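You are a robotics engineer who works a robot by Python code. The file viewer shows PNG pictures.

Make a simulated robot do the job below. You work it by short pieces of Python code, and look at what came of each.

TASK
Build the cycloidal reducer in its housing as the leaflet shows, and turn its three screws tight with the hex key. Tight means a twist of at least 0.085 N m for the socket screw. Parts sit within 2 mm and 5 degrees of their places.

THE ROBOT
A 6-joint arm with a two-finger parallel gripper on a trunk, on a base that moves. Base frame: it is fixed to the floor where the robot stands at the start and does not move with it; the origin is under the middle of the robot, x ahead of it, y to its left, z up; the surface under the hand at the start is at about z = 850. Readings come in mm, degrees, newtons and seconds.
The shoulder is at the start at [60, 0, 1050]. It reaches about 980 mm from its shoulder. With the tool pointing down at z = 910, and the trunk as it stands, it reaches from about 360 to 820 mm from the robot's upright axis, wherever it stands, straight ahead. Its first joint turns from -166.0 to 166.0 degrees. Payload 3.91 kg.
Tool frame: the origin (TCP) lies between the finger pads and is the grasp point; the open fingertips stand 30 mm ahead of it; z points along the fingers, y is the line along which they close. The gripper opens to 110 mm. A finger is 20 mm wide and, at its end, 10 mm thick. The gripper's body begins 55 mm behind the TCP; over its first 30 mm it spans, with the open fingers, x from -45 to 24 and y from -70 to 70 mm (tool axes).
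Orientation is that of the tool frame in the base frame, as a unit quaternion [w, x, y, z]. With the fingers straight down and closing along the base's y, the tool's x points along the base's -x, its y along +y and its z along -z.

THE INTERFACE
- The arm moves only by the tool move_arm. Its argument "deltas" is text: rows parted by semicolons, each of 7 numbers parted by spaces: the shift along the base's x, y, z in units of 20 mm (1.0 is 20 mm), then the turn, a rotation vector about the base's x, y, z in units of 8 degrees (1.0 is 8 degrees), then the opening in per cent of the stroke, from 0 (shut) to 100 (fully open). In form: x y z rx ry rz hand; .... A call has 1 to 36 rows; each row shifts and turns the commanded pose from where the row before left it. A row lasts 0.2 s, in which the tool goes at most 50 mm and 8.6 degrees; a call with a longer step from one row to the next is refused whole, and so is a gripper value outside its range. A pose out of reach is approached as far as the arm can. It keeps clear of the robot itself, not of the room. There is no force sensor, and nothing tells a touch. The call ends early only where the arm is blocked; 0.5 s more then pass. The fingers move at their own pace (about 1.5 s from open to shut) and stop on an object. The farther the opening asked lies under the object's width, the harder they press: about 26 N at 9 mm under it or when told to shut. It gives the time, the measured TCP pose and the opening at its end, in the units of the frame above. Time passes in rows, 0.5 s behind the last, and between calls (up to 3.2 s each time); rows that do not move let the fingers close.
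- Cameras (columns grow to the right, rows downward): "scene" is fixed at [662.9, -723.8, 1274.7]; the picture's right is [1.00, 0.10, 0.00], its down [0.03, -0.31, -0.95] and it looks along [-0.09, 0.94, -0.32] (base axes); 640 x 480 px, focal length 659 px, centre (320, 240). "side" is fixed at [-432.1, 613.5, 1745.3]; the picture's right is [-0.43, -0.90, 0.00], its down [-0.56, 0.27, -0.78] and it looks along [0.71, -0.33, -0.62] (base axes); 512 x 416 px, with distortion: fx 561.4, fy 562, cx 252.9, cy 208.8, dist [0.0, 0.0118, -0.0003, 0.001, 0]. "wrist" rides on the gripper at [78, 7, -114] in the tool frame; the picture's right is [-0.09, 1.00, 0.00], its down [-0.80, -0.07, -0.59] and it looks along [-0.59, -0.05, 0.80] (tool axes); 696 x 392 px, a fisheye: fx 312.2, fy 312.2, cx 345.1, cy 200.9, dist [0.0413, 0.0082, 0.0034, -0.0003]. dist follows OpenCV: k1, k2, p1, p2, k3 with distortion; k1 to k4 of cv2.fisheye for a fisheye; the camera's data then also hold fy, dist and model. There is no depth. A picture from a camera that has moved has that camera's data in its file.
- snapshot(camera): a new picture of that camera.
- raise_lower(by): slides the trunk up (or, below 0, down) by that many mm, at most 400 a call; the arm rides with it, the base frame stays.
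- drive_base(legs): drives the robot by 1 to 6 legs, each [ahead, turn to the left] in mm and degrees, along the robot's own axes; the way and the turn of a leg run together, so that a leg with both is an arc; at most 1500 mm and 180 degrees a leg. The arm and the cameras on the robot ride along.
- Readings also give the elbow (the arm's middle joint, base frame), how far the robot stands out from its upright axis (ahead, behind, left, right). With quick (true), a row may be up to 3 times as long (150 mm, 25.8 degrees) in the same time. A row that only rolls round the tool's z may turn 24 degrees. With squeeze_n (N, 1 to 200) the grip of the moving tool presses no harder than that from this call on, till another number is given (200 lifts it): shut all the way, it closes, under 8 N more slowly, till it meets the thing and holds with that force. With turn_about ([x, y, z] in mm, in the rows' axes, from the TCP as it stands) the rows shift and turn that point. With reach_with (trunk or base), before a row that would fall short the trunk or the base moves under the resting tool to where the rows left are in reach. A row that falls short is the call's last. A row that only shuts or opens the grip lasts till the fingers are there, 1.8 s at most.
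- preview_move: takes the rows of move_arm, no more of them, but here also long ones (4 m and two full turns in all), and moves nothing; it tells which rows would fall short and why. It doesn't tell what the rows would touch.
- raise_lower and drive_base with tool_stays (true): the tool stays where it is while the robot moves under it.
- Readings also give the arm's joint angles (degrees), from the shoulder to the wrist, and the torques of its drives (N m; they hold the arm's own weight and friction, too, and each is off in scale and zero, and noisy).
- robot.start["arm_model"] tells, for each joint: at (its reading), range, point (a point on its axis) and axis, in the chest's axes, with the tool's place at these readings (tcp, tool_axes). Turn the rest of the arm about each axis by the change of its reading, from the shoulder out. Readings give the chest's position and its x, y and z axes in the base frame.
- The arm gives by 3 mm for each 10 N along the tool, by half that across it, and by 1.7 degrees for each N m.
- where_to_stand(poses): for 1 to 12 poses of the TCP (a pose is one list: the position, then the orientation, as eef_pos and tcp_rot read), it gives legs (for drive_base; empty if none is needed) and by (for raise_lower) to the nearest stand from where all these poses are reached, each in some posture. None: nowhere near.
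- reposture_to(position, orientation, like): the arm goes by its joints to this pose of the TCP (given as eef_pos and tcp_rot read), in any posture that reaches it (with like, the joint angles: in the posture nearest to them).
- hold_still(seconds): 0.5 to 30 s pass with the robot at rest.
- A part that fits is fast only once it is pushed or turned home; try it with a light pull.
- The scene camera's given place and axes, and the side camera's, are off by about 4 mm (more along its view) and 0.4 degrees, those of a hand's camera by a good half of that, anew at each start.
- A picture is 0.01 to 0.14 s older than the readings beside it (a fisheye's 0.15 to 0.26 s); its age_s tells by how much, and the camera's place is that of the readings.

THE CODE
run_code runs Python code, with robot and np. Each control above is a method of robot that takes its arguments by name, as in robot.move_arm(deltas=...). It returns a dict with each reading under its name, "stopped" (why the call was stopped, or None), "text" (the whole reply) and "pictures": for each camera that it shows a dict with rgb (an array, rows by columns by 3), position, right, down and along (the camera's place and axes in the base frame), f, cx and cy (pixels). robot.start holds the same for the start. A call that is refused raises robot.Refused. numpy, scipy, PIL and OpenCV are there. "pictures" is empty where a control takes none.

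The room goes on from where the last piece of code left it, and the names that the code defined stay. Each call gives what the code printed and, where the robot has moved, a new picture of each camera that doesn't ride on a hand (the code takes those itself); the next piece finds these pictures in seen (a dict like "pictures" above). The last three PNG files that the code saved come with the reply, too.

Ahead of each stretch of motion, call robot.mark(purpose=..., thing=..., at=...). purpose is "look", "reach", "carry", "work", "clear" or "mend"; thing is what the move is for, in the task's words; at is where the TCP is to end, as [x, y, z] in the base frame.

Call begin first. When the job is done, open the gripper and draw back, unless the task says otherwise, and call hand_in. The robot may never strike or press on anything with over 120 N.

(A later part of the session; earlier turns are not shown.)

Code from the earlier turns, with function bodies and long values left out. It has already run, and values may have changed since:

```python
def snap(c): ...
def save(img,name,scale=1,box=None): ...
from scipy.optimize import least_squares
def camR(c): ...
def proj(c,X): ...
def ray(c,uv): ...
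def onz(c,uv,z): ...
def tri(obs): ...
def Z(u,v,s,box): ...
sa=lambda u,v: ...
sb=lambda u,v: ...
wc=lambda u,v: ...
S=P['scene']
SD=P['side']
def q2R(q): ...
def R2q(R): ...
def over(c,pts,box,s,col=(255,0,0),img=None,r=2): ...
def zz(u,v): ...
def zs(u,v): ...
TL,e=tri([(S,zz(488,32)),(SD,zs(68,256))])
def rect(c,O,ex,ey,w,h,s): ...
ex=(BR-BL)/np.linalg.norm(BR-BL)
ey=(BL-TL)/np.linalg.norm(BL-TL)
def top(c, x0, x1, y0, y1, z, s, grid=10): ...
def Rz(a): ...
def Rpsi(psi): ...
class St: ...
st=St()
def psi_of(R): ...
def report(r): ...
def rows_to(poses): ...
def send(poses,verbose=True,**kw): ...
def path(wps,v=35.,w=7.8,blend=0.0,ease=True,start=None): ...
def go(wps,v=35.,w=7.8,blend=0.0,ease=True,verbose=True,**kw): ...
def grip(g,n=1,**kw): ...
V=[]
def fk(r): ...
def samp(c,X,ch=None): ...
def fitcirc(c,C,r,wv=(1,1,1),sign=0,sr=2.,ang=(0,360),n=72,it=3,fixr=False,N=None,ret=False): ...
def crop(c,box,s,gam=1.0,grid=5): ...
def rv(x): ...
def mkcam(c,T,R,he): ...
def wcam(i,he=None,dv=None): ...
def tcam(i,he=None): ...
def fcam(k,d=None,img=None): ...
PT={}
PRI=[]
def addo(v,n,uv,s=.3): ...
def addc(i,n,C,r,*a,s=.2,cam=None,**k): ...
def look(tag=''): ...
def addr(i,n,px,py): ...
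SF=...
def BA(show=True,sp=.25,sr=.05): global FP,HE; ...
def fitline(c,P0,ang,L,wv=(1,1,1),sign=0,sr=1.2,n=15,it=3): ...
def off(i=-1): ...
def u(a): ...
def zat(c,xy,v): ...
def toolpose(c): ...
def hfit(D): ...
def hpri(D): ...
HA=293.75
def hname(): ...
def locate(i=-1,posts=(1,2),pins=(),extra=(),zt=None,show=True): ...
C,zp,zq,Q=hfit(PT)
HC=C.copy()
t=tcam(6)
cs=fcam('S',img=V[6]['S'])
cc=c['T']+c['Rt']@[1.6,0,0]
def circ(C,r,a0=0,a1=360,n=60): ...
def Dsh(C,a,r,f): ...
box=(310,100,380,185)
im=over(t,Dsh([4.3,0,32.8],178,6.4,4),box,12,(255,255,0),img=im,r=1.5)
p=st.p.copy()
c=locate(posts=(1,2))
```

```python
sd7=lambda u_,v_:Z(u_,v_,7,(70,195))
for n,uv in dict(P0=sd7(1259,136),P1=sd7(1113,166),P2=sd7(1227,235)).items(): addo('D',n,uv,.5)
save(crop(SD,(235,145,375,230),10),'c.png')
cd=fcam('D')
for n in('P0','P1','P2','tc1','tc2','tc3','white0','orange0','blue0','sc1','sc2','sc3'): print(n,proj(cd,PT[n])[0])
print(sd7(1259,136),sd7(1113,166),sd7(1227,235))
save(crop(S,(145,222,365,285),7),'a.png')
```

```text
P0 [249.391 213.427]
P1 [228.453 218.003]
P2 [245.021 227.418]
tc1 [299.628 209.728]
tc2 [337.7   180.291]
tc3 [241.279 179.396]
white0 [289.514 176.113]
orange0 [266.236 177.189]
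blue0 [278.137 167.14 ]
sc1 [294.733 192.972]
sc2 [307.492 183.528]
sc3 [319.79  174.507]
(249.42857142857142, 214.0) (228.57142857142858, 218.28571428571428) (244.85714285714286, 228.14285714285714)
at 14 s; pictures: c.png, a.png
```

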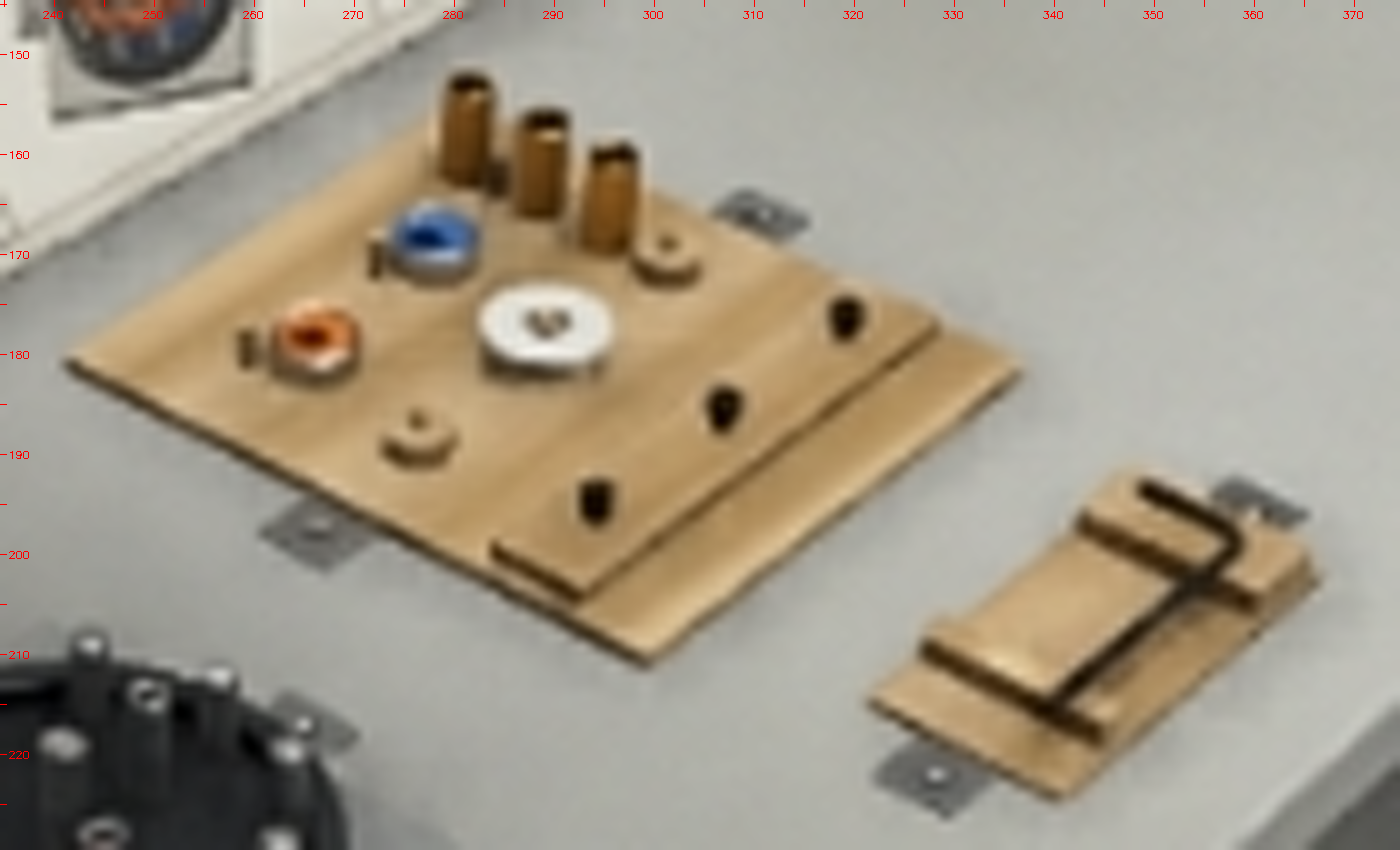

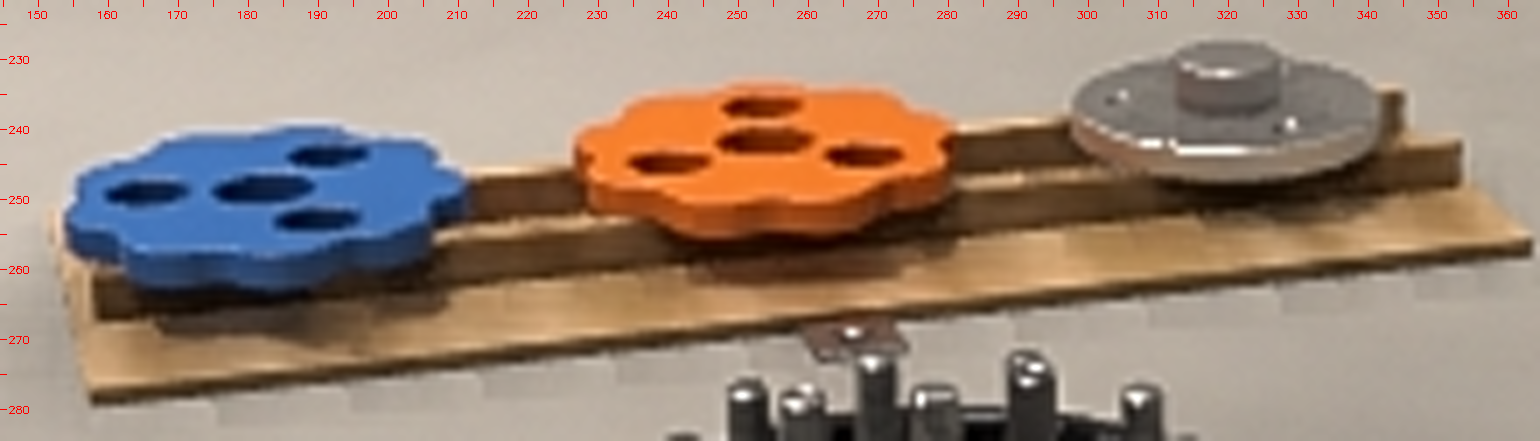

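```python
for n,uv in dict(tc1=(299.4,210.4),tc2=(337.0,181.0),tc3=(241.2,180.3),white0=(289.3,176.9),orange0=(266.1,177.9),blue0=(277.9,168.0)).items(): addo('D',n,uv,.5)
dd={'bd_c':((182.3,248.4),sd7(928,817)),'bd_0':((165.7,249.0),sd7(988,880)),'bd_1':((189.9,252.7),sd7(972,744)),'bd_2':((191.4,243.7),sd7(824,830)),
    'od_c':((254.0,241.7),sd7(619,599)),'od_0':((240.4,244.7),sd7(707,625)),'od_1':((268.0,243.7),sd7(617,531)),'od_2':((253.7,236.7),sd7(534,645)),
    'cv_c':((320.1,229.9),sd7(347,383)),'cv_0':((303.9,235.6),sd7(389,462)),'cv_1':((328.0,239.6),sd7(407,354))}
for n,(a,b) in dd.items():
    addo('S',n,a,.45);addo('D',n,b,.35);PT[n]=tri([(fcam('S'),a),(fcam('D'),b)])[0]
for n,uv in dict(od_c=(550,14),od_1=(544,33.5),od_2=(568,10.5)).items():
    C2,r2,e=fitcirc(wcam(0),onz(wcam(0),uv,PT[n][2]),11.5,(1,0,-1),-1,sr=3); print(n,C2,r2,e,PT[n]); addo(0,n,proj(wcam(0),C2)[0],.4)
PRI.append(lambda D:[(D[n][2]-D['od_c'][2])/.1 for n in('bd_c','bd_0','bd_1','bd_2','od_0','od_1','od_2')])
BA(show=['P','bd','od','cv'],sp=.5,sr=.08)
for p in('bd','od'):
    for k in range(3): d=PT['%s_%d'%(p,k)]-PT[p+'_c'];print(p,k,np.hypot(*d[:2]),np.degrees(np.arctan2(d[1],d[0]))%360)
save(top(fcam('D'),220,600,320,560,PT['bd_c'][2],4,20),'a.png')
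```

```text
od_c [413.152 437.633 879.013] 11.271755599675364 0.4057477322884713 [414.36  437.409 879.013]
od_1 [442.012 430.006 879.012] 9.553198626559336 0.19399150541752047 [442.665 428.975 879.012]
od_2 [406.245 467.574 878.927] 9.33698248701267 0.3028510688494045 [407.546 466.536 878.927]
cost 57.7 HE [-1.791 -0.048 -0.474  0.153 -0.215  0.01 ] +- [0.344 0.331 0.614 0.103 0.106 0.078] 
FP [ 9.493  1.04  30.046] S [ 0.14   2.146  0.522 -0.007  0.551  0.419] D [-5.135  1.339  2.02  -0.133  0.028 -0.016]
 dv 0 [-0.144  0.542  0.25   0.037  0.001  0.028]
 dv 1 [ 0.02   0.027  0.157 -0.001  0.022  0.139]
 dv 2 [-0.285 -0.325  0.016  0.03   0.012 -0.041]
 dv 3 [-0.461  0.513 -0.509 -0.002  0.012 -0.005]
 dv 4 [-0.049  0.178 -0.118  0.001 -0.003 -0.023]
 dv 5 [ 0.624 -0.184 -0.367 -0.045 -0.005 -0.042]
 dv 6 [ 0.407 -0.912  0.537 -0.01  -0.017 -0.014]
  P0 [512.358 175.926 899.037] +- [0.335 0.352 0.723]
  P1 [518.038 227.894 899.028] +- [0.354 0.367 0.724]
  P2 [470.216 206.806 899.048] +- [0.358 0.371 0.723]
  bd_0 [263.126 376.878 879.571] +- [0.996 1.181 1.03 ]
  bd_1 [312.861 361.946 879.573] +- [0.95  1.131 1.028]
  bd_2 [300.494 412.558 879.567] +- [0.99  1.171 1.03 ]
  bd_c [292.128 383.779 879.571] +- [0.98  1.159 1.029]
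  cv_0 [502.852 485.232 879.759] +- [1.053 1.232 1.289]
  cv_1 [551.321 466.311 879.351] +- [1.036 1.226 1.259]
  cv_c [533.464 489.44  890.632] +- [1.074 1.259 1.291]
  od_0 [392.435 416.835 879.567] +- [0.956 1.132 1.029]
  od_1 [442.325 429.351 879.571] +- [0.735 0.952 1.028]
  od_2 [406.79  466.913 879.568] +- [0.793 1.04  1.03 ]
  od_c [413.733 437.387 879.569] +- [0.76  0.977 1.026]
finger res [ 0.301  0.03   0.424 -0.113 -0.019 -0.034 -0.23   0.142 -0.477 -0.016  0.11  -0.131 -0.197 -0.067  0.154  0.111] [-0.232 -0.233 -0.516 -0.481  0.415  0.128  0.785 -0.076 -0.795  0.18   0.035 -0.178 -0.38  -0.012]
  bad 5 pin3 [-0.925 -0.153]
  bad 5 pin8 [-1.287  0.837]
  bad 6 pin4 [-1.139  0.479]
bd 0 29.81168633103167 193.38589369133487
bd 1 30.108854403153455 313.51809120399133
bd 2 29.969328894914124 73.79166438852619
od 0 29.5969526451181 223.97855748476385
od 1 29.699765422550374 344.3033337167256
od 2 30.331658469485255 103.23363252132788
at 14 s; pictures: a.png
```

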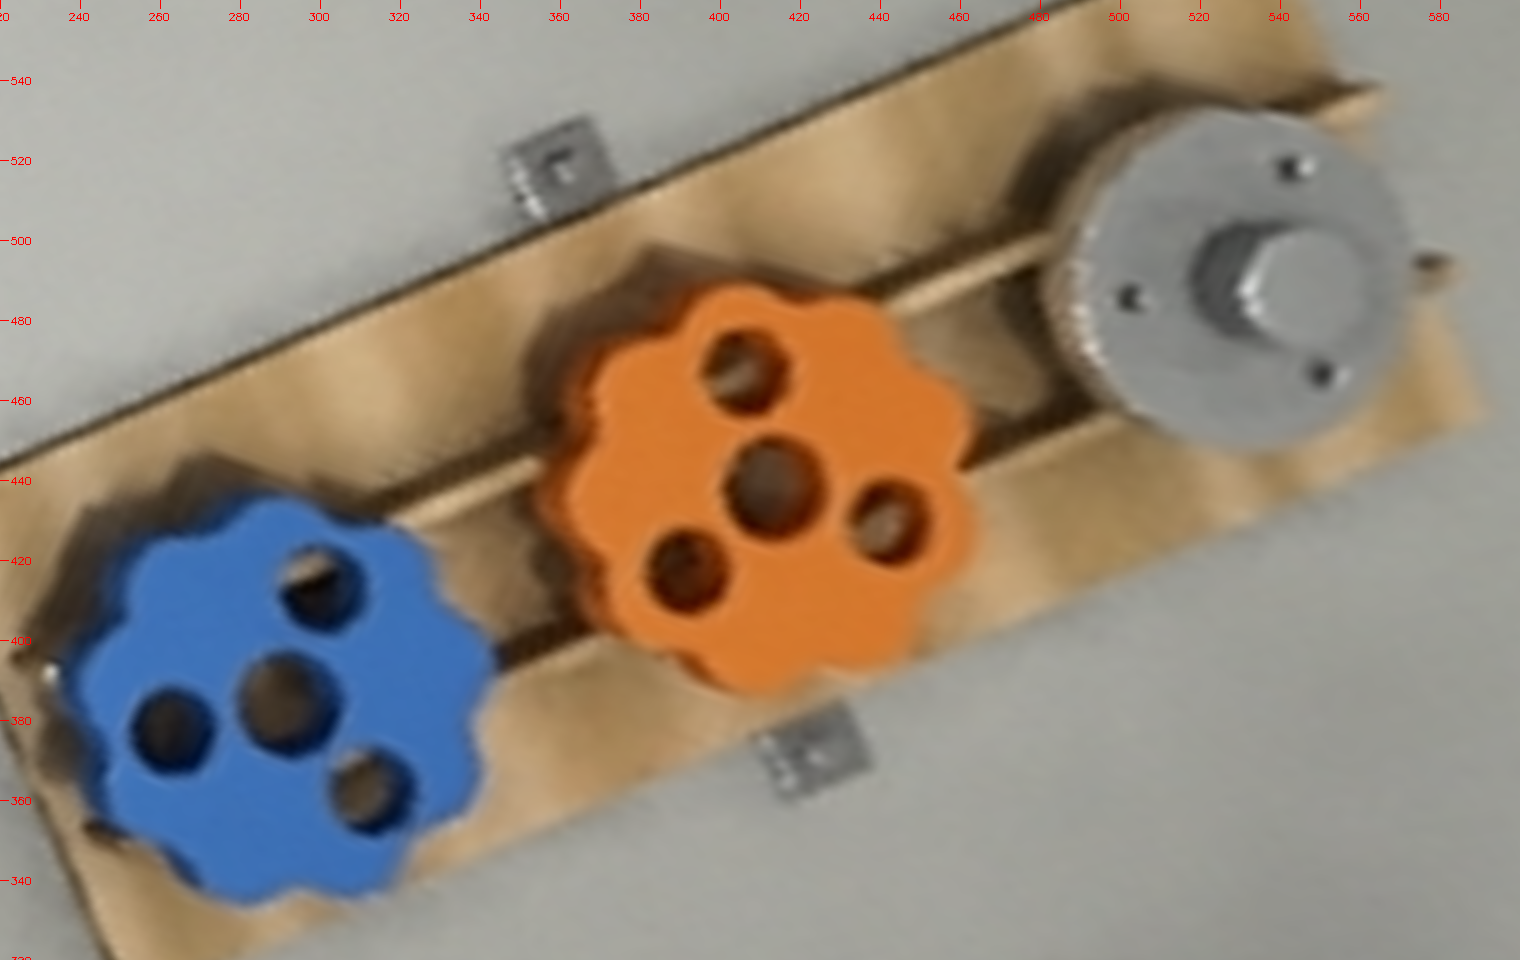

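```python
HC=hfit(PT)[0]
robot.mark(purpose='clear',thing='blue cam',at=[502,200,945])
p=st.p.copy()
send([(p+[0,0,1],st.R,31),(p+[0,0,2],st.R,31)],verbose=False)
robot.mark(purpose='reach',thing='blue disc',at=[290,386,904])
h=PT['bd_c']-3*u(313.5);h[2]=935
r=go([([p[0],p[1],940],None,31,16),(np.array([p[0]-35,p[1]+30,962]),Rpsi(-64),110),(h+[25,-22,22],Rpsi(-48),110),(h,Rpsi(-46.5),110,20)],v=35,blend=.7)
c=look('over blue disc'); save(V[-1],'a.png',2)
save(top(c,220,370,310,460,879.5,8),'b.png')
```

```text
t 18.5 pos [290.3, 386.1, 934.6] cmd [290.063 385.956 935.   ] err [ 0.237  0.144 -0.4  ] rot err [-0.091 -0.211 -0.424] psi -46.9 w 110.0 stopped None
   j [-59.2, 22.4, 0.0, 119.0, -0.3, 38.5, 106.4] tq [0.42, -14.43, 0.76, -6.28, 0.25, -0.16, 0.01] chest [-0.1, 0.6, 1049.1]
view 9 over blue disc T [289.739 385.619 934.838] T-cmd [-0.325 -0.337 -0.162] read-T [ 0.561  0.481 -0.238] rot-cmd [-0.031 -0.159 -0.325]
at 18 s; pictures: scene, side, a.png, b.png
```

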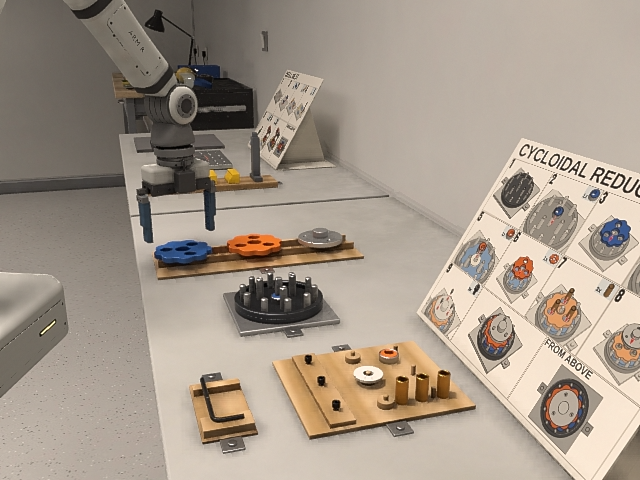

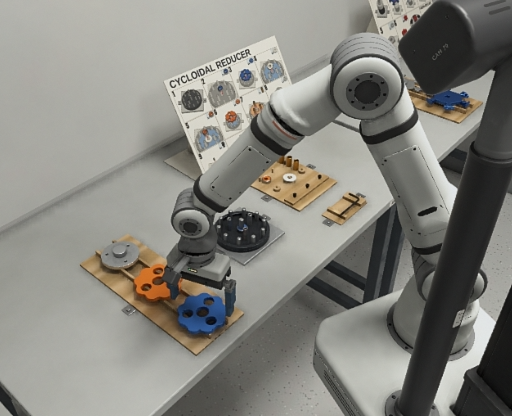

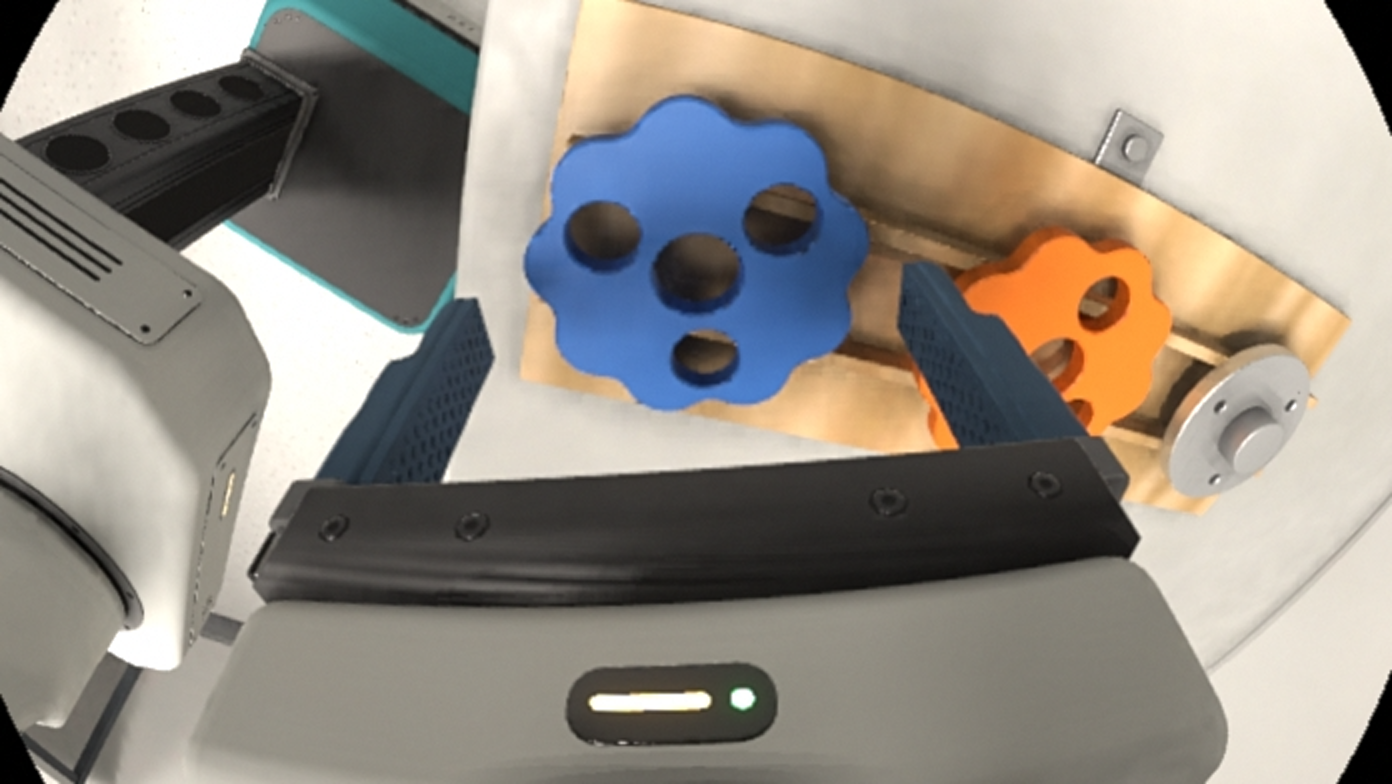

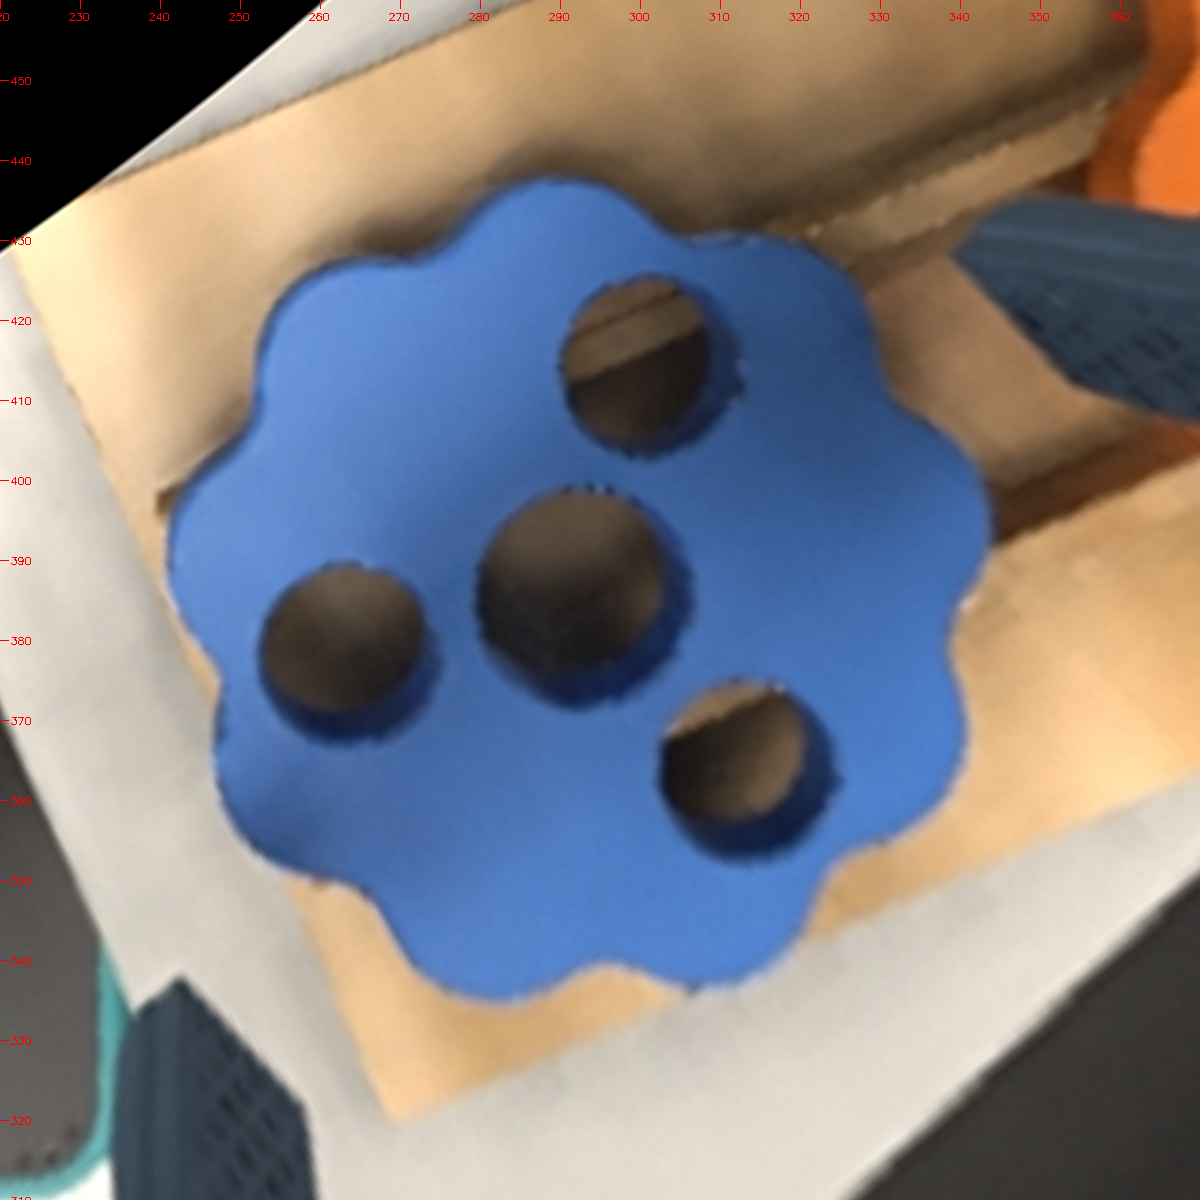

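```python
save(rect(fcam('D',img=V[9]['D']),TL+[-4,0,0],ex,ey,416,300,3.5),'a.png')
def holes(c,C,a,wv,rc=13.6,rh=11.3,ks=(0,1,2),sg=-1,**kw):
    out=[fitcirc(c,C,rc,wv,sg,**kw)]+[fitcirc(c,np.array(C)+30*u(a+120*k),rh,wv,sg,**kw) for k in ks]
    return out
c=wcam(9)
for n in('bd_c','bd_0','bd_1','bd_2'): addc(9,n,PT[n]+[.8,1.4,0],13.6 if n=='bd_c' else 11.3,(-1,0,1.5),-1,s=.25)
for n in('od_2',): addc(9,n,PT[n]+[.8,1.4,0],11.3,(1,0,-.5),-1,s=.5)
def tripri(p):
    def f(D):
        z=np.array([complex(*(D['%s_%d'%(p,k)]-D[p+'_c'])[:2]) for k in range(3)])*np.exp(-2j*np.pi*np.arange(3)/3);a=z-z.mean()
        return np.concatenate([a.real/.1,a.imag/.1,[(abs(z.mean())-abs(hfit(D)[1].mean()))/.1]])
    return f
PRI.append(tripri('bd'));PRI.append(tripri('od'))
BA(show=['P','bd','od_c'],sp=.5,sr=.08)
def dang(p): return np.degrees(np.angle((np.array([complex(*(PT['%s_%d'%(p,k)]-PT[p+'_c'])[:2]) for k in range(3)])*np.exp(-2j*np.pi*np.arange(3)/3)).mean()))%360
print(dang('bd'),dang('od'))
def cyc(R=55,e=3,rp=5,n=360):
    t=np.linspace(0,2*np.pi,n,endpoint=False); z=R*np.exp(1j*t)-e*np.exp(10j*t); dz=1j*(R*np.exp(1j*t)-10*e*np.exp(10j*t)); return z-rp*(-1j*dz/abs(dz)),-1j*dz/abs(dz)
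c=wcam(9);C=PT['bd_c'];a=dang('bd')+120
th=np.arange(0,360,2.);rs=np.linspace(43,57,141)
X=C+rs[None,:,None]*np.array([u(a+x) for x in th])[:,None,:]
val=(samp(c,X.reshape(-1,3))@[-1,0,1]).reshape(len(th),-1);g=-np.gradient(val,axis=1);g=np.maximum(g-.6*g.max(1,keepdims=True),0);rr=(g*rs).sum(1)/g.sum(1)
print(np.round(rr.reshape(9,20),1))
print('y extent',(rr*np.sin(np.radians(th))).max(),(rr*np.sin(np.radians(th))).min(),th[np.argmax(rr*np.sin(np.radians(th)))])
print('T',c['T'],off(9))
cs=fcam('S');print('disc bottom',zat(cs,C+52.5*u(293.5),263),zat(cs,C+52.5*u(293.5),257.6))
```

```text
9 bd_c [292.752 385.425 879.571] 13.41 0.34
9 bd_0 [263.595 378.201 879.571] 11.15 0.28
9 bd_1 [313.27  363.713 879.573] 11.03 0.2
9 bd_2 [301.047 414.155 879.567] 11.11 0.33
9 od_2 [406.959 468.591 879.568] 10.79 0.11
cost 61.1 HE [-1.751 -0.003 -0.456  0.166 -0.189 -0.05 ] +- [0.332 0.321 0.603 0.101 0.102 0.071] 
FP [ 9.496  1.044 30.065] S [-1.319  1.922  1.024  0.019  0.452  0.429] D [-6.063  3.732  3.326 -0.134 -0.029 -0.049]
 dv 0 [-0.074  0.65   0.282  0.06  -0.003  0.016]
 dv 1 [0.014 0.072 0.168 0.003 0.023 0.132]
 dv 2 [-0.292 -0.315  0.032  0.032  0.012 -0.045]
 dv 3 [-0.46   0.514 -0.504 -0.002  0.011 -0.006]
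 dv 4 [-0.049  0.179 -0.115  0.001 -0.002 -0.023]
 dv 5 [ 0.798 -0.028 -0.451 -0.042 -0.008 -0.045]
 dv 6 [ 0.607 -0.756  0.456 -0.007 -0.019 -0.015]
 dv 9 [-0.274 -0.387  0.043 -0.014  0.005 -0.016]
  P0 [512.494 176.177 899.092] +- [0.319 0.323 0.693]
  P1 [518.231 228.068 899.082] +- [0.33  0.322 0.694]
  P2 [470.446 207.067 899.102] +- [0.321 0.327 0.694]
  bd_0 [263.335 377.657 879.047] +- [0.473 0.537 0.815]
  bd_1 [313.304 362.978 879.028] +- [0.468 0.521 0.812]
  bd_2 [301.029 413.641 879.029] +- [0.479 0.515 0.817]
  bd_c [292.566 384.766 879.039] +- [0.461 0.513 0.815]
  od_c [414.291 438.633 879.036] +- [0.524 0.55  0.811]
finger res [ 0.321  0.146  0.483 -0.009 -0.026 -0.151 -0.201  0.034 -0.48   0.038  0.106 -0.18  -0.201 -0.02   0.15   0.07 ] [-0.221 -0.218 -0.556 -0.476  0.395  0.137  0.766 -0.111 -0.807  0.151  0.022 -0.162 -0.397  0.002]
  bad 5 pin3 [-0.908 -0.16 ]
  bad 5 pin8 [-1.312  0.843]
193.63978744554748 223.4688645550866
[[46.3 46.4 47.1 47.9 49.1 49.9 50.6 51.3 51.8 52.  52.  52.  51.8 51.4 50.8 50.  49.1 48.1 47.1 46.5]
 [46.3 46.6 47.1 47.8 49.  50.2 51.  51.7 52.1 52.4 52.3 52.3 52.3 51.7 51.1 50.3 49.2 48.2 47.1 46.5]
 [46.5 46.8 47.4 48.2 49.3 50.4 51.2 51.8 52.2 52.3 52.4 52.3 52.3 51.7 51.2 50.6 50.  49.3 48.7 47.8]
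 [47.  47.  47.4 48.4 49.5 50.5 51.3 51.9 52.3 52.6 52.6 52.8 52.5 52.3 51.8 51.2 50.5 49.3 48.  47.4]
 [47.1 47.3 47.8 48.8 50.  50.8 51.6 52.3 52.8 53.1 53.2 53.1 52.8 52.3 51.4 50.6 49.6 48.7 47.9 47.3]
 [47.2 47.5 48.4 49.5 50.5 51.4 51.9 52.3 52.5 52.5 52.3 52.2 52.1 51.5 50.7 49.8 49.  48.1 47.1 46.6]
 [46.6 47.1 47.8 48.5 49.7 50.4 51.  51.4 51.8 52.  52.1 51.9 51.6 51.3 50.9 49.9 49.1 47.9 47.  46.4]
 [46.3 46.5 47.2 48.1 49.1 50.2 51.  51.5 51.9 52.1 52.2 52.1 52.  51.7 51.1 49.9 49.  48.  47.  46.5]
 [46.2 46.5 46.9 48.  49.2 49.8 50.6 51.3 51.7 52.  52.  51.9 51.8 51.1 50.4 49.8 48.9 47.9 47.  46.6]]
y extent 51.87450894616831 -51.43695811329243 96.0
T [289.465 385.232 934.881] [-0.598 -0.723 -0.119]
disc bottom (np.float64(869.3), np.float64(186.09448375767894)) (np.float64(879.4), np.float64(185.75226486755471))
at 18 s; pictures: a.png
```

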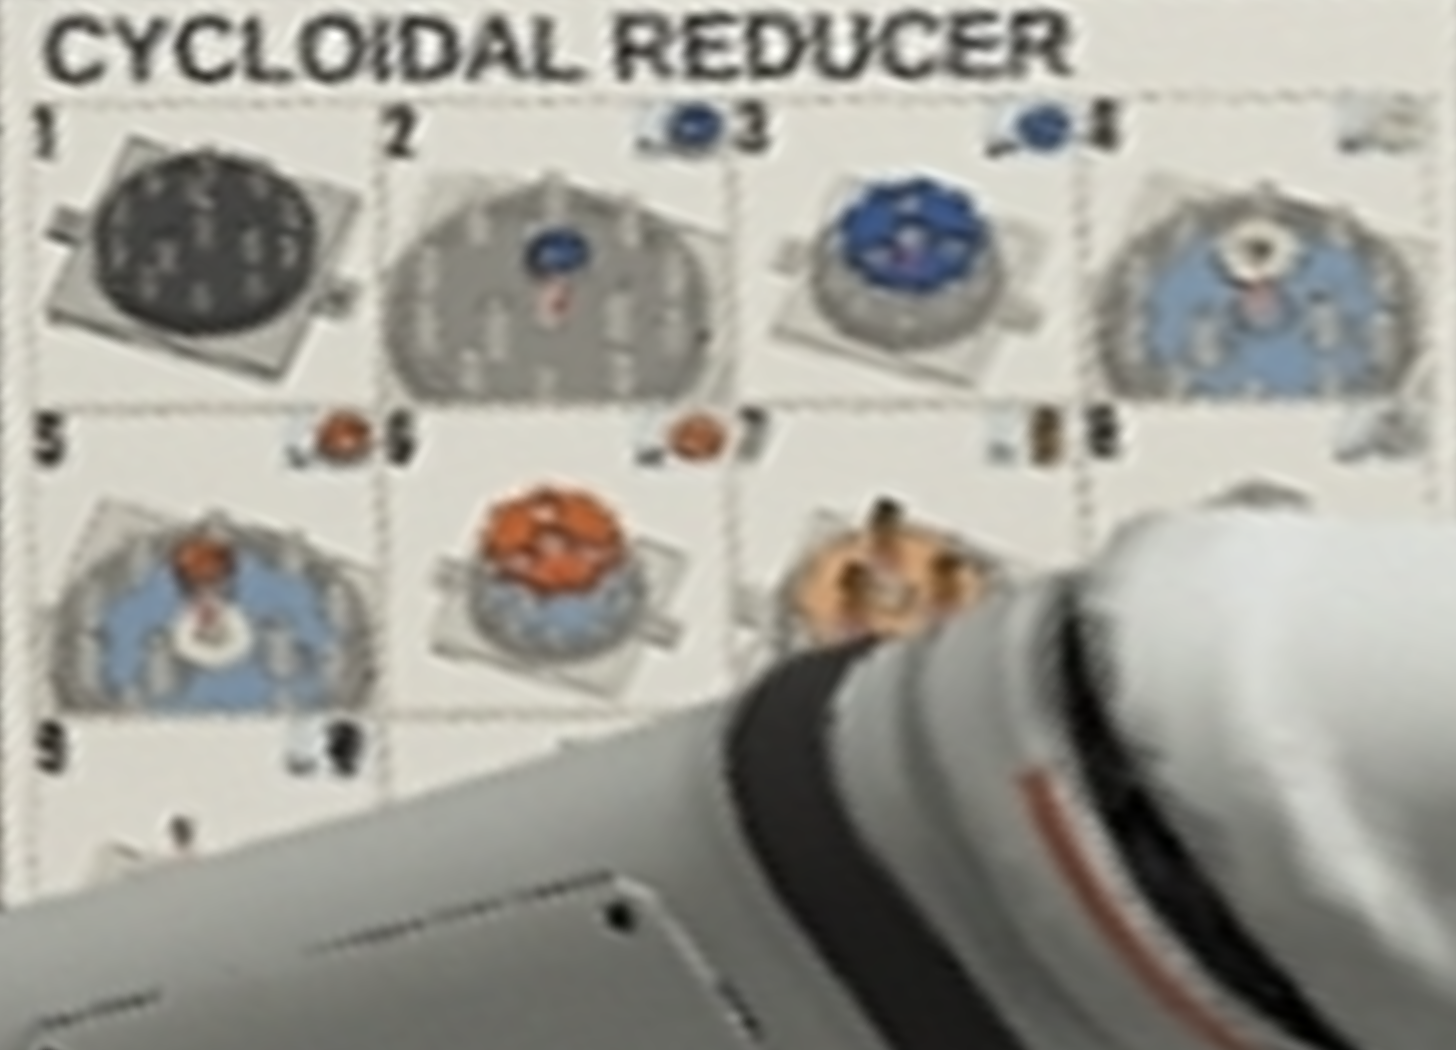

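```python
a=dang('bd')+120; psi=a-360
g=PT['bd_c']-3*u(a);g[2]=903.0
r=go([(g-off(9)*[.7,.7,0],Rpsi(psi+.2),110)],v=10)
look('around blue disc');t=tcam(-1)
hs=holes(t,[-3,0,24],180,(-1,0,1.5));print(hs)
save(V[-1],'a.png',2)
```

```text
t 20.0 pos [290.7, 388.4, 905.0] cmd [290.914 387.443 903.   ] err [-0.214  0.957  2.   ] rot err [ 0.016 -0.256 -0.252] psi -46.4 w 110.0 stopped None
   j [-59.3, 26.1, 0.0, 119.3, -0.3, 34.5, 106.0] tq [-0.01, -15.73, 0.81, -5.79, 0.16, -0.1, 0.01] chest [-0.1, 0.7, 1049.1]
view 10 around blue disc T [290.507 388.022 904.432] T-cmd [-0.407  0.579  1.432] read-T [0.193 0.378 0.568] rot-cmd [-0.033 -0.189 -0.218]
[(array([-2.266, -0.862, 24.   ]), np.float64(13.192087423920533), np.float64(0.3037620528678934)), (array([-31.642,  -1.11 ,  24.   ]), np.float64(10.848511089666191), np.float64(0.23204938765832947)), (array([ 12.573, -26.357,  24.   ]), np.float64(10.834139924983598), np.float64(0.27509235813349964)), (array([12.179, 24.556, 24.   ]), np.float64(11.099156104723216), np.float64(0.3240829592303021))]
at 20 s; pictures: scene, side, a.png
```

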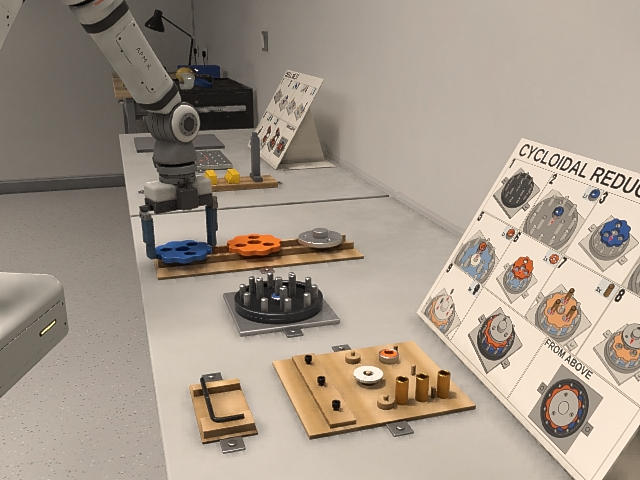

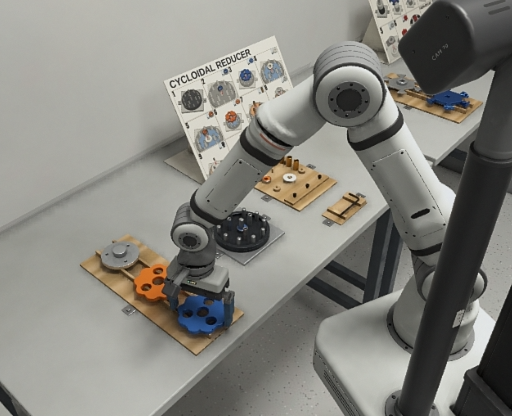

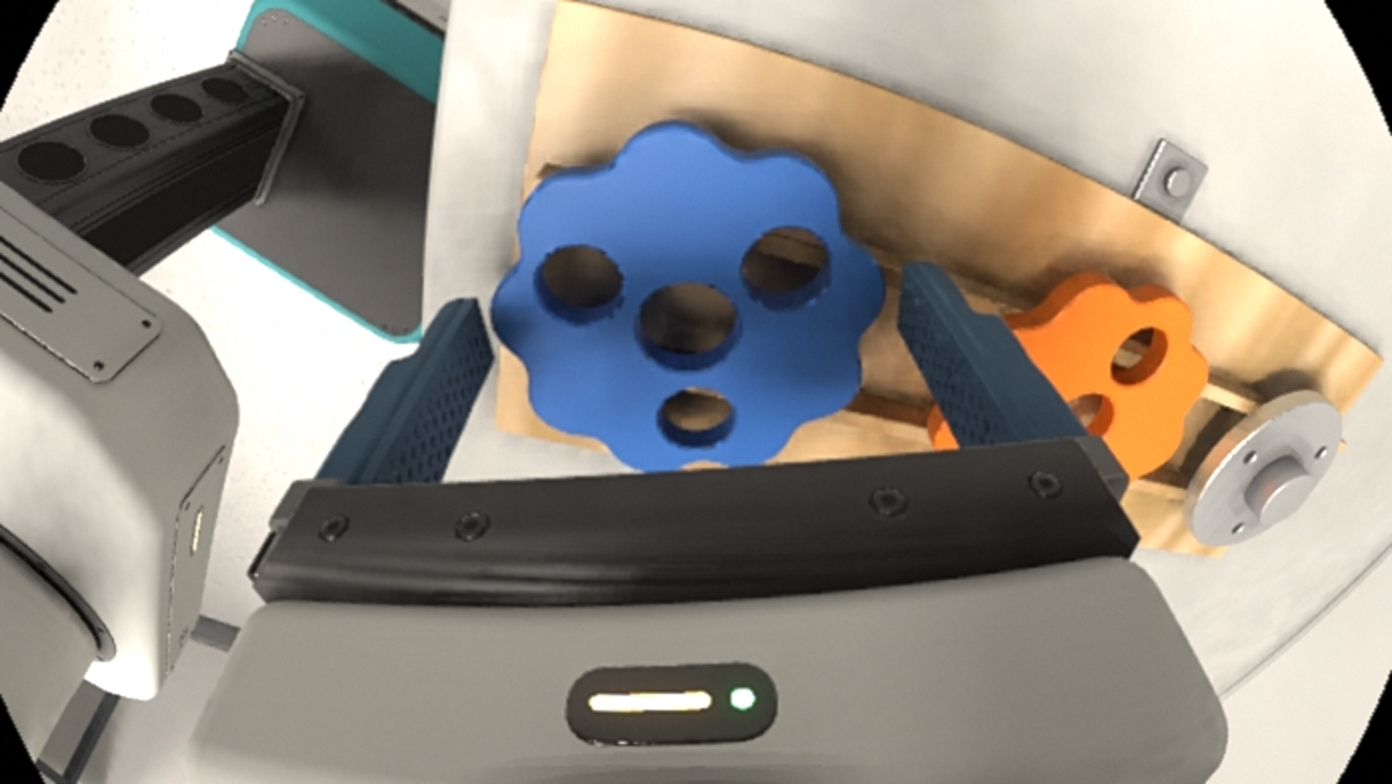

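```python
p=st.p+[0,0,-1.5]-0.8*u(psi+90)
r=send([(p,st.R,110),(p,st.R,93),(p,st.R,93)])
look('blue disc gripped');t=tcam(-1)
def discpose(t,C,a,wv,ks=(0,1,2),R=30.15,show=True,sg=-1):
    C=np.array(C,float)
    for it in range(2):
        hs=holes(t,C,a,wv,13.3,11.1,ks,sg=sg); uv=[proj(t,h[0])[0] for h in hs]
        def res(x):
            X=[x[:3]]+[x[:3]+R*u(x[3]+120*k) for k in ks]; return (proj(t,X)-uv).ravel()
        s=least_squares(res,[*C,a]);C=s.x[:3];a=s.x[3]
    if show: print('disc',C,'ang %.2f'%a,'res',s.fun,[round(h[1],2) for h in hs])
    return C,a
discpose(t,[-2.5,0,24],180,(-1,0,1.5))
```

```text
t 20.8 pos [291.0, 388.0, 901.1] cmd [290.335 386.891 901.5  ] err [ 0.665  1.109 -0.4  ] rot err [ 0.016 -0.256 -0.252] psi -46.4 w 102.7 stopped None
   j [-59.3, 26.4, 0.0, 119.4, -0.3, 34.1, 106.0] tq [-0.2, -15.29, 0.87, -5.8, 0.06, -0.02, 0.09] chest [-0.1, 0.6, 1049.1]
view 11 blue disc gripped T [290.593 387.916 901.486] T-cmd [ 0.258  1.025 -0.014] read-T [ 0.407  0.084 -0.386] rot-cmd [ 0.012 -0.195 -0.185]
disc [-3.935 -0.246 22.689] ang 180.11 res [-0.298 -0.051  0.032  0.222  0.252 -0.019  0.015 -0.122] [np.float64(13.43), np.float64(11.15), np.float64(11.18), np.float64(11.22)]
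at 21 s; pictures: scene, side
```

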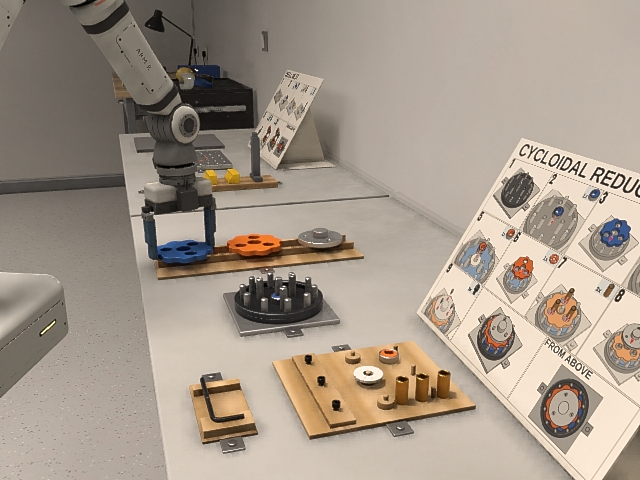

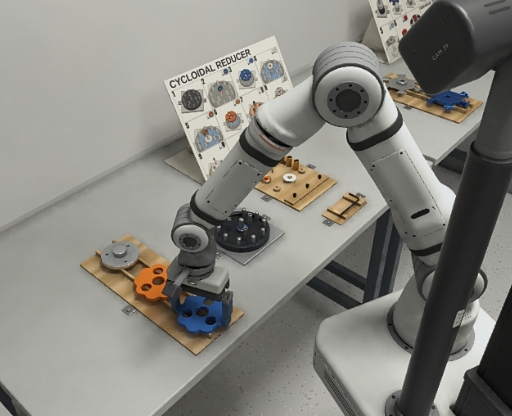

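```python
C,zp,zq,Q=hfit(PT);HC=C.copy();HA=np.degrees(np.angle(zq.mean()))%360;print(HC,HA)
robot.mark(purpose='carry',thing='blue disc into the housing',at=[500,204,905])
psi=HA-360+.1
tg=HC+3*u(HA)-Rpsi(psi)@[-3.9,-.1,0];tg[2]=938
p=st.p.copy()
r=go([(p+[0,0,20],None,93,10),(p+[35,-30,55],Rpsi(-50),93,25),(tg+[-20,17,17],Rpsi(psi),93,28),(tg,None,93,12)],blend=.8)
c=look('blue disc over housing');t=tcam(-1)
dC,da=discpose(t,[-3.9,-.1,22.7],180,(-1,0,1.5))
save(crop(c,(220,20,470,245),6,.7),'a.png')
```

```text
[500.39  203.771 899.092] 293.69554676419364
t 24.6 pos [500.2, 205.7, 937.6] cmd [500.114 204.632 938.   ] err [ 0.086  1.068 -0.4  ] rot err [ 0.221  0.129 -0.127] psi -66.3 w 102.7 stopped None
   j [-24.9, 26.1, 0.0, 111.9, 0.3, 42.0, 91.0] tq [0.46, -16.09, 0.88, -6.52, 0.1, -0.12, -0.01] chest [-0.0, 0.6, 1049.1]
view 12 blue disc over housing T [499.791 205.384 938.056] T-cmd [-0.323  0.752  0.056] read-T [ 0.409  0.316 -0.456] rot-cmd [ 0.125  0.108 -0.081]
disc [-3.922 -0.042 22.831] ang 180.20 res [-0.226 -0.167  0.055 -0.002  0.047  0.099  0.126  0.064] [np.float64(13.46), np.float64(11.08), np.float64(11.14), np.float64(11.11)]
at 25 s; pictures: scene, side, a.png
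```

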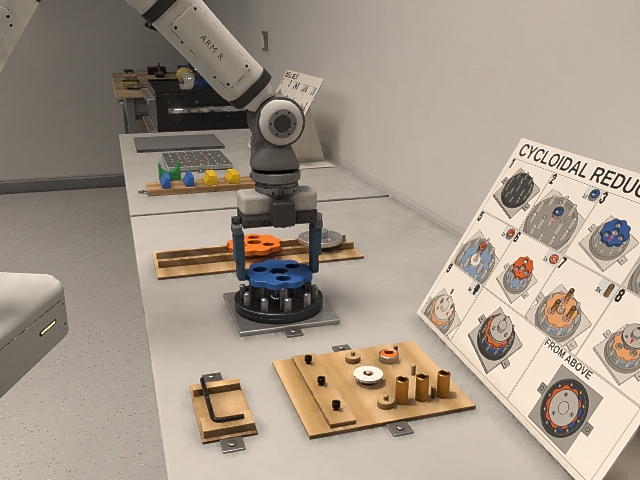

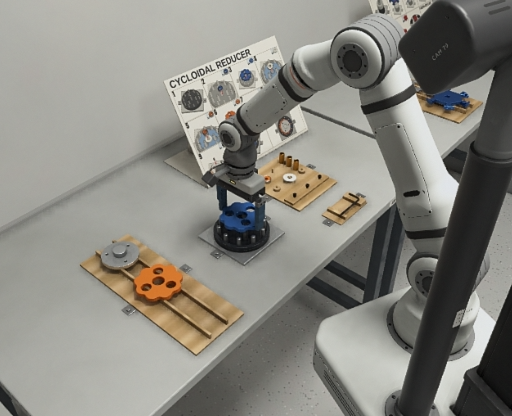

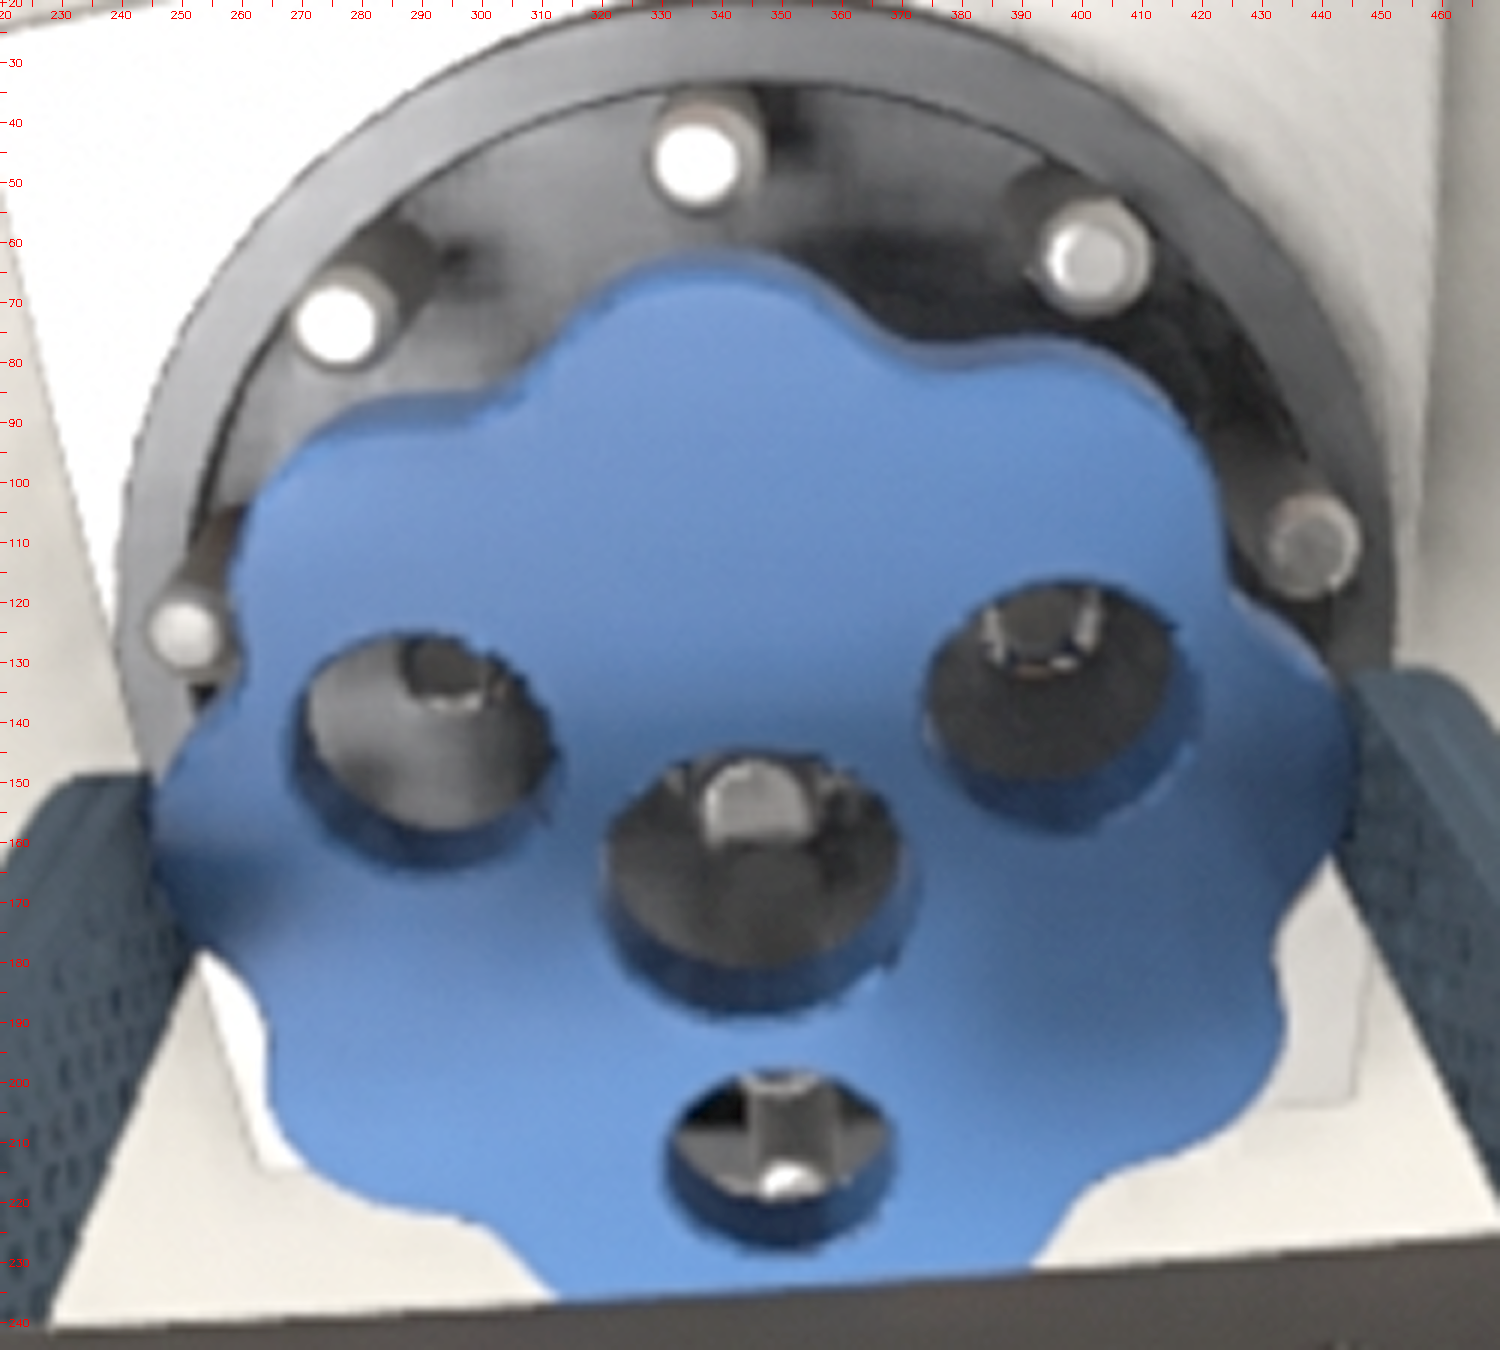

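```python
ZP=891.5
def pin(k,z=None): X=HC+55.3*u(HA+36*k);X[2]=ZP if z is None else z;return X
for i in(5,6,7,8):
    c=wcam(i);print(i,[(k,(fitcirc(c,pin(k),3.4,(1,1,1),1,sr=1)[0]-pin(k))[:2]) for k in ((5,6,7) if i>5 else (6,7))])
    print('   rim',fitcirc(c,[*HC[:2],873.5],68,(1,1,1),-1,sr=2.5,ang=(20,210) if i>5 else (-20,50,170,250)),fitcirc(c,[*HC[:2],873.5],61,(1,1,1),0,sr=1.5,ang=(130,210)))
c=wcam(12)
print(12,[(k,(fitcirc(c,pin(k),3.4,(1,1,1),1,sr=1.3)[0]-pin(k))[:2]) for k in (4,5,6,7)])
print('   rim',fitcirc(c,[*HC[:2],873.5],68,(1,1,1),-1,sr=2.5,ang=(30,200)))
```

```text
5 [(6, array([0.003, 0.006])), (7, array([-0.017,  0.422]))]
   rim (array([500.241, 204.438, 873.5  ]), np.float64(67.75262663488482), np.float64(0.28524557493492203)) (array([500.294, 204.228, 873.5  ]), np.float64(60.21641575320064), np.float64(0.456584492320559))
6 [(5, array([-0.064, -0.364])), (6, array([0.126, 0.036])), (7, array([0.088, 0.468]))]
   rim (array([500.431, 204.021, 873.5  ]), np.float64(67.71915129907336), np.float64(0.2767526475428797)) (array([500.406, 204.02 , 873.5  ]), np.float64(60.02336768534817), np.float64(0.4075283586428605))
7 [(5, array([-0.337, -0.726])), (6, array([ 0.046, -0.183])), (7, array([0.087, 0.405]))]
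   rim (array([500.207, 203.894, 873.5  ]), np.float64(67.35613514418367), np.float64(0.16274245222229794)) (array([500.236, 203.734, 873.5  ]), np.float64(59.8764631567827), np.float64(0.3580940586520065))
8 [(5, array([-0.274, -0.61 ])), (6, array([ 0.013, -0.216])), (7, array([0.019, 0.372]))]
   rim (array([500.231, 203.986, 873.5  ]), np.float64(67.52432681904722), np.float64(0.19920634931284992)) (array([500.345, 203.6  , 873.5  ]), np.float64(60.056843204509114), np.float64(0.5364618398187713))
12 [(4, array([ 0.447, -0.193])), (5, array([ 0.436, -0.476])), (6, array([ 0.533, -0.219])), (7, array([0.429, 0.193]))]
   rim (array([500.905, 204.313, 873.5  ]), np.float64(67.55674410868768), np.float64(0.2880186232005915))
at 25 s; pictures: none, as the robot has not moved
```

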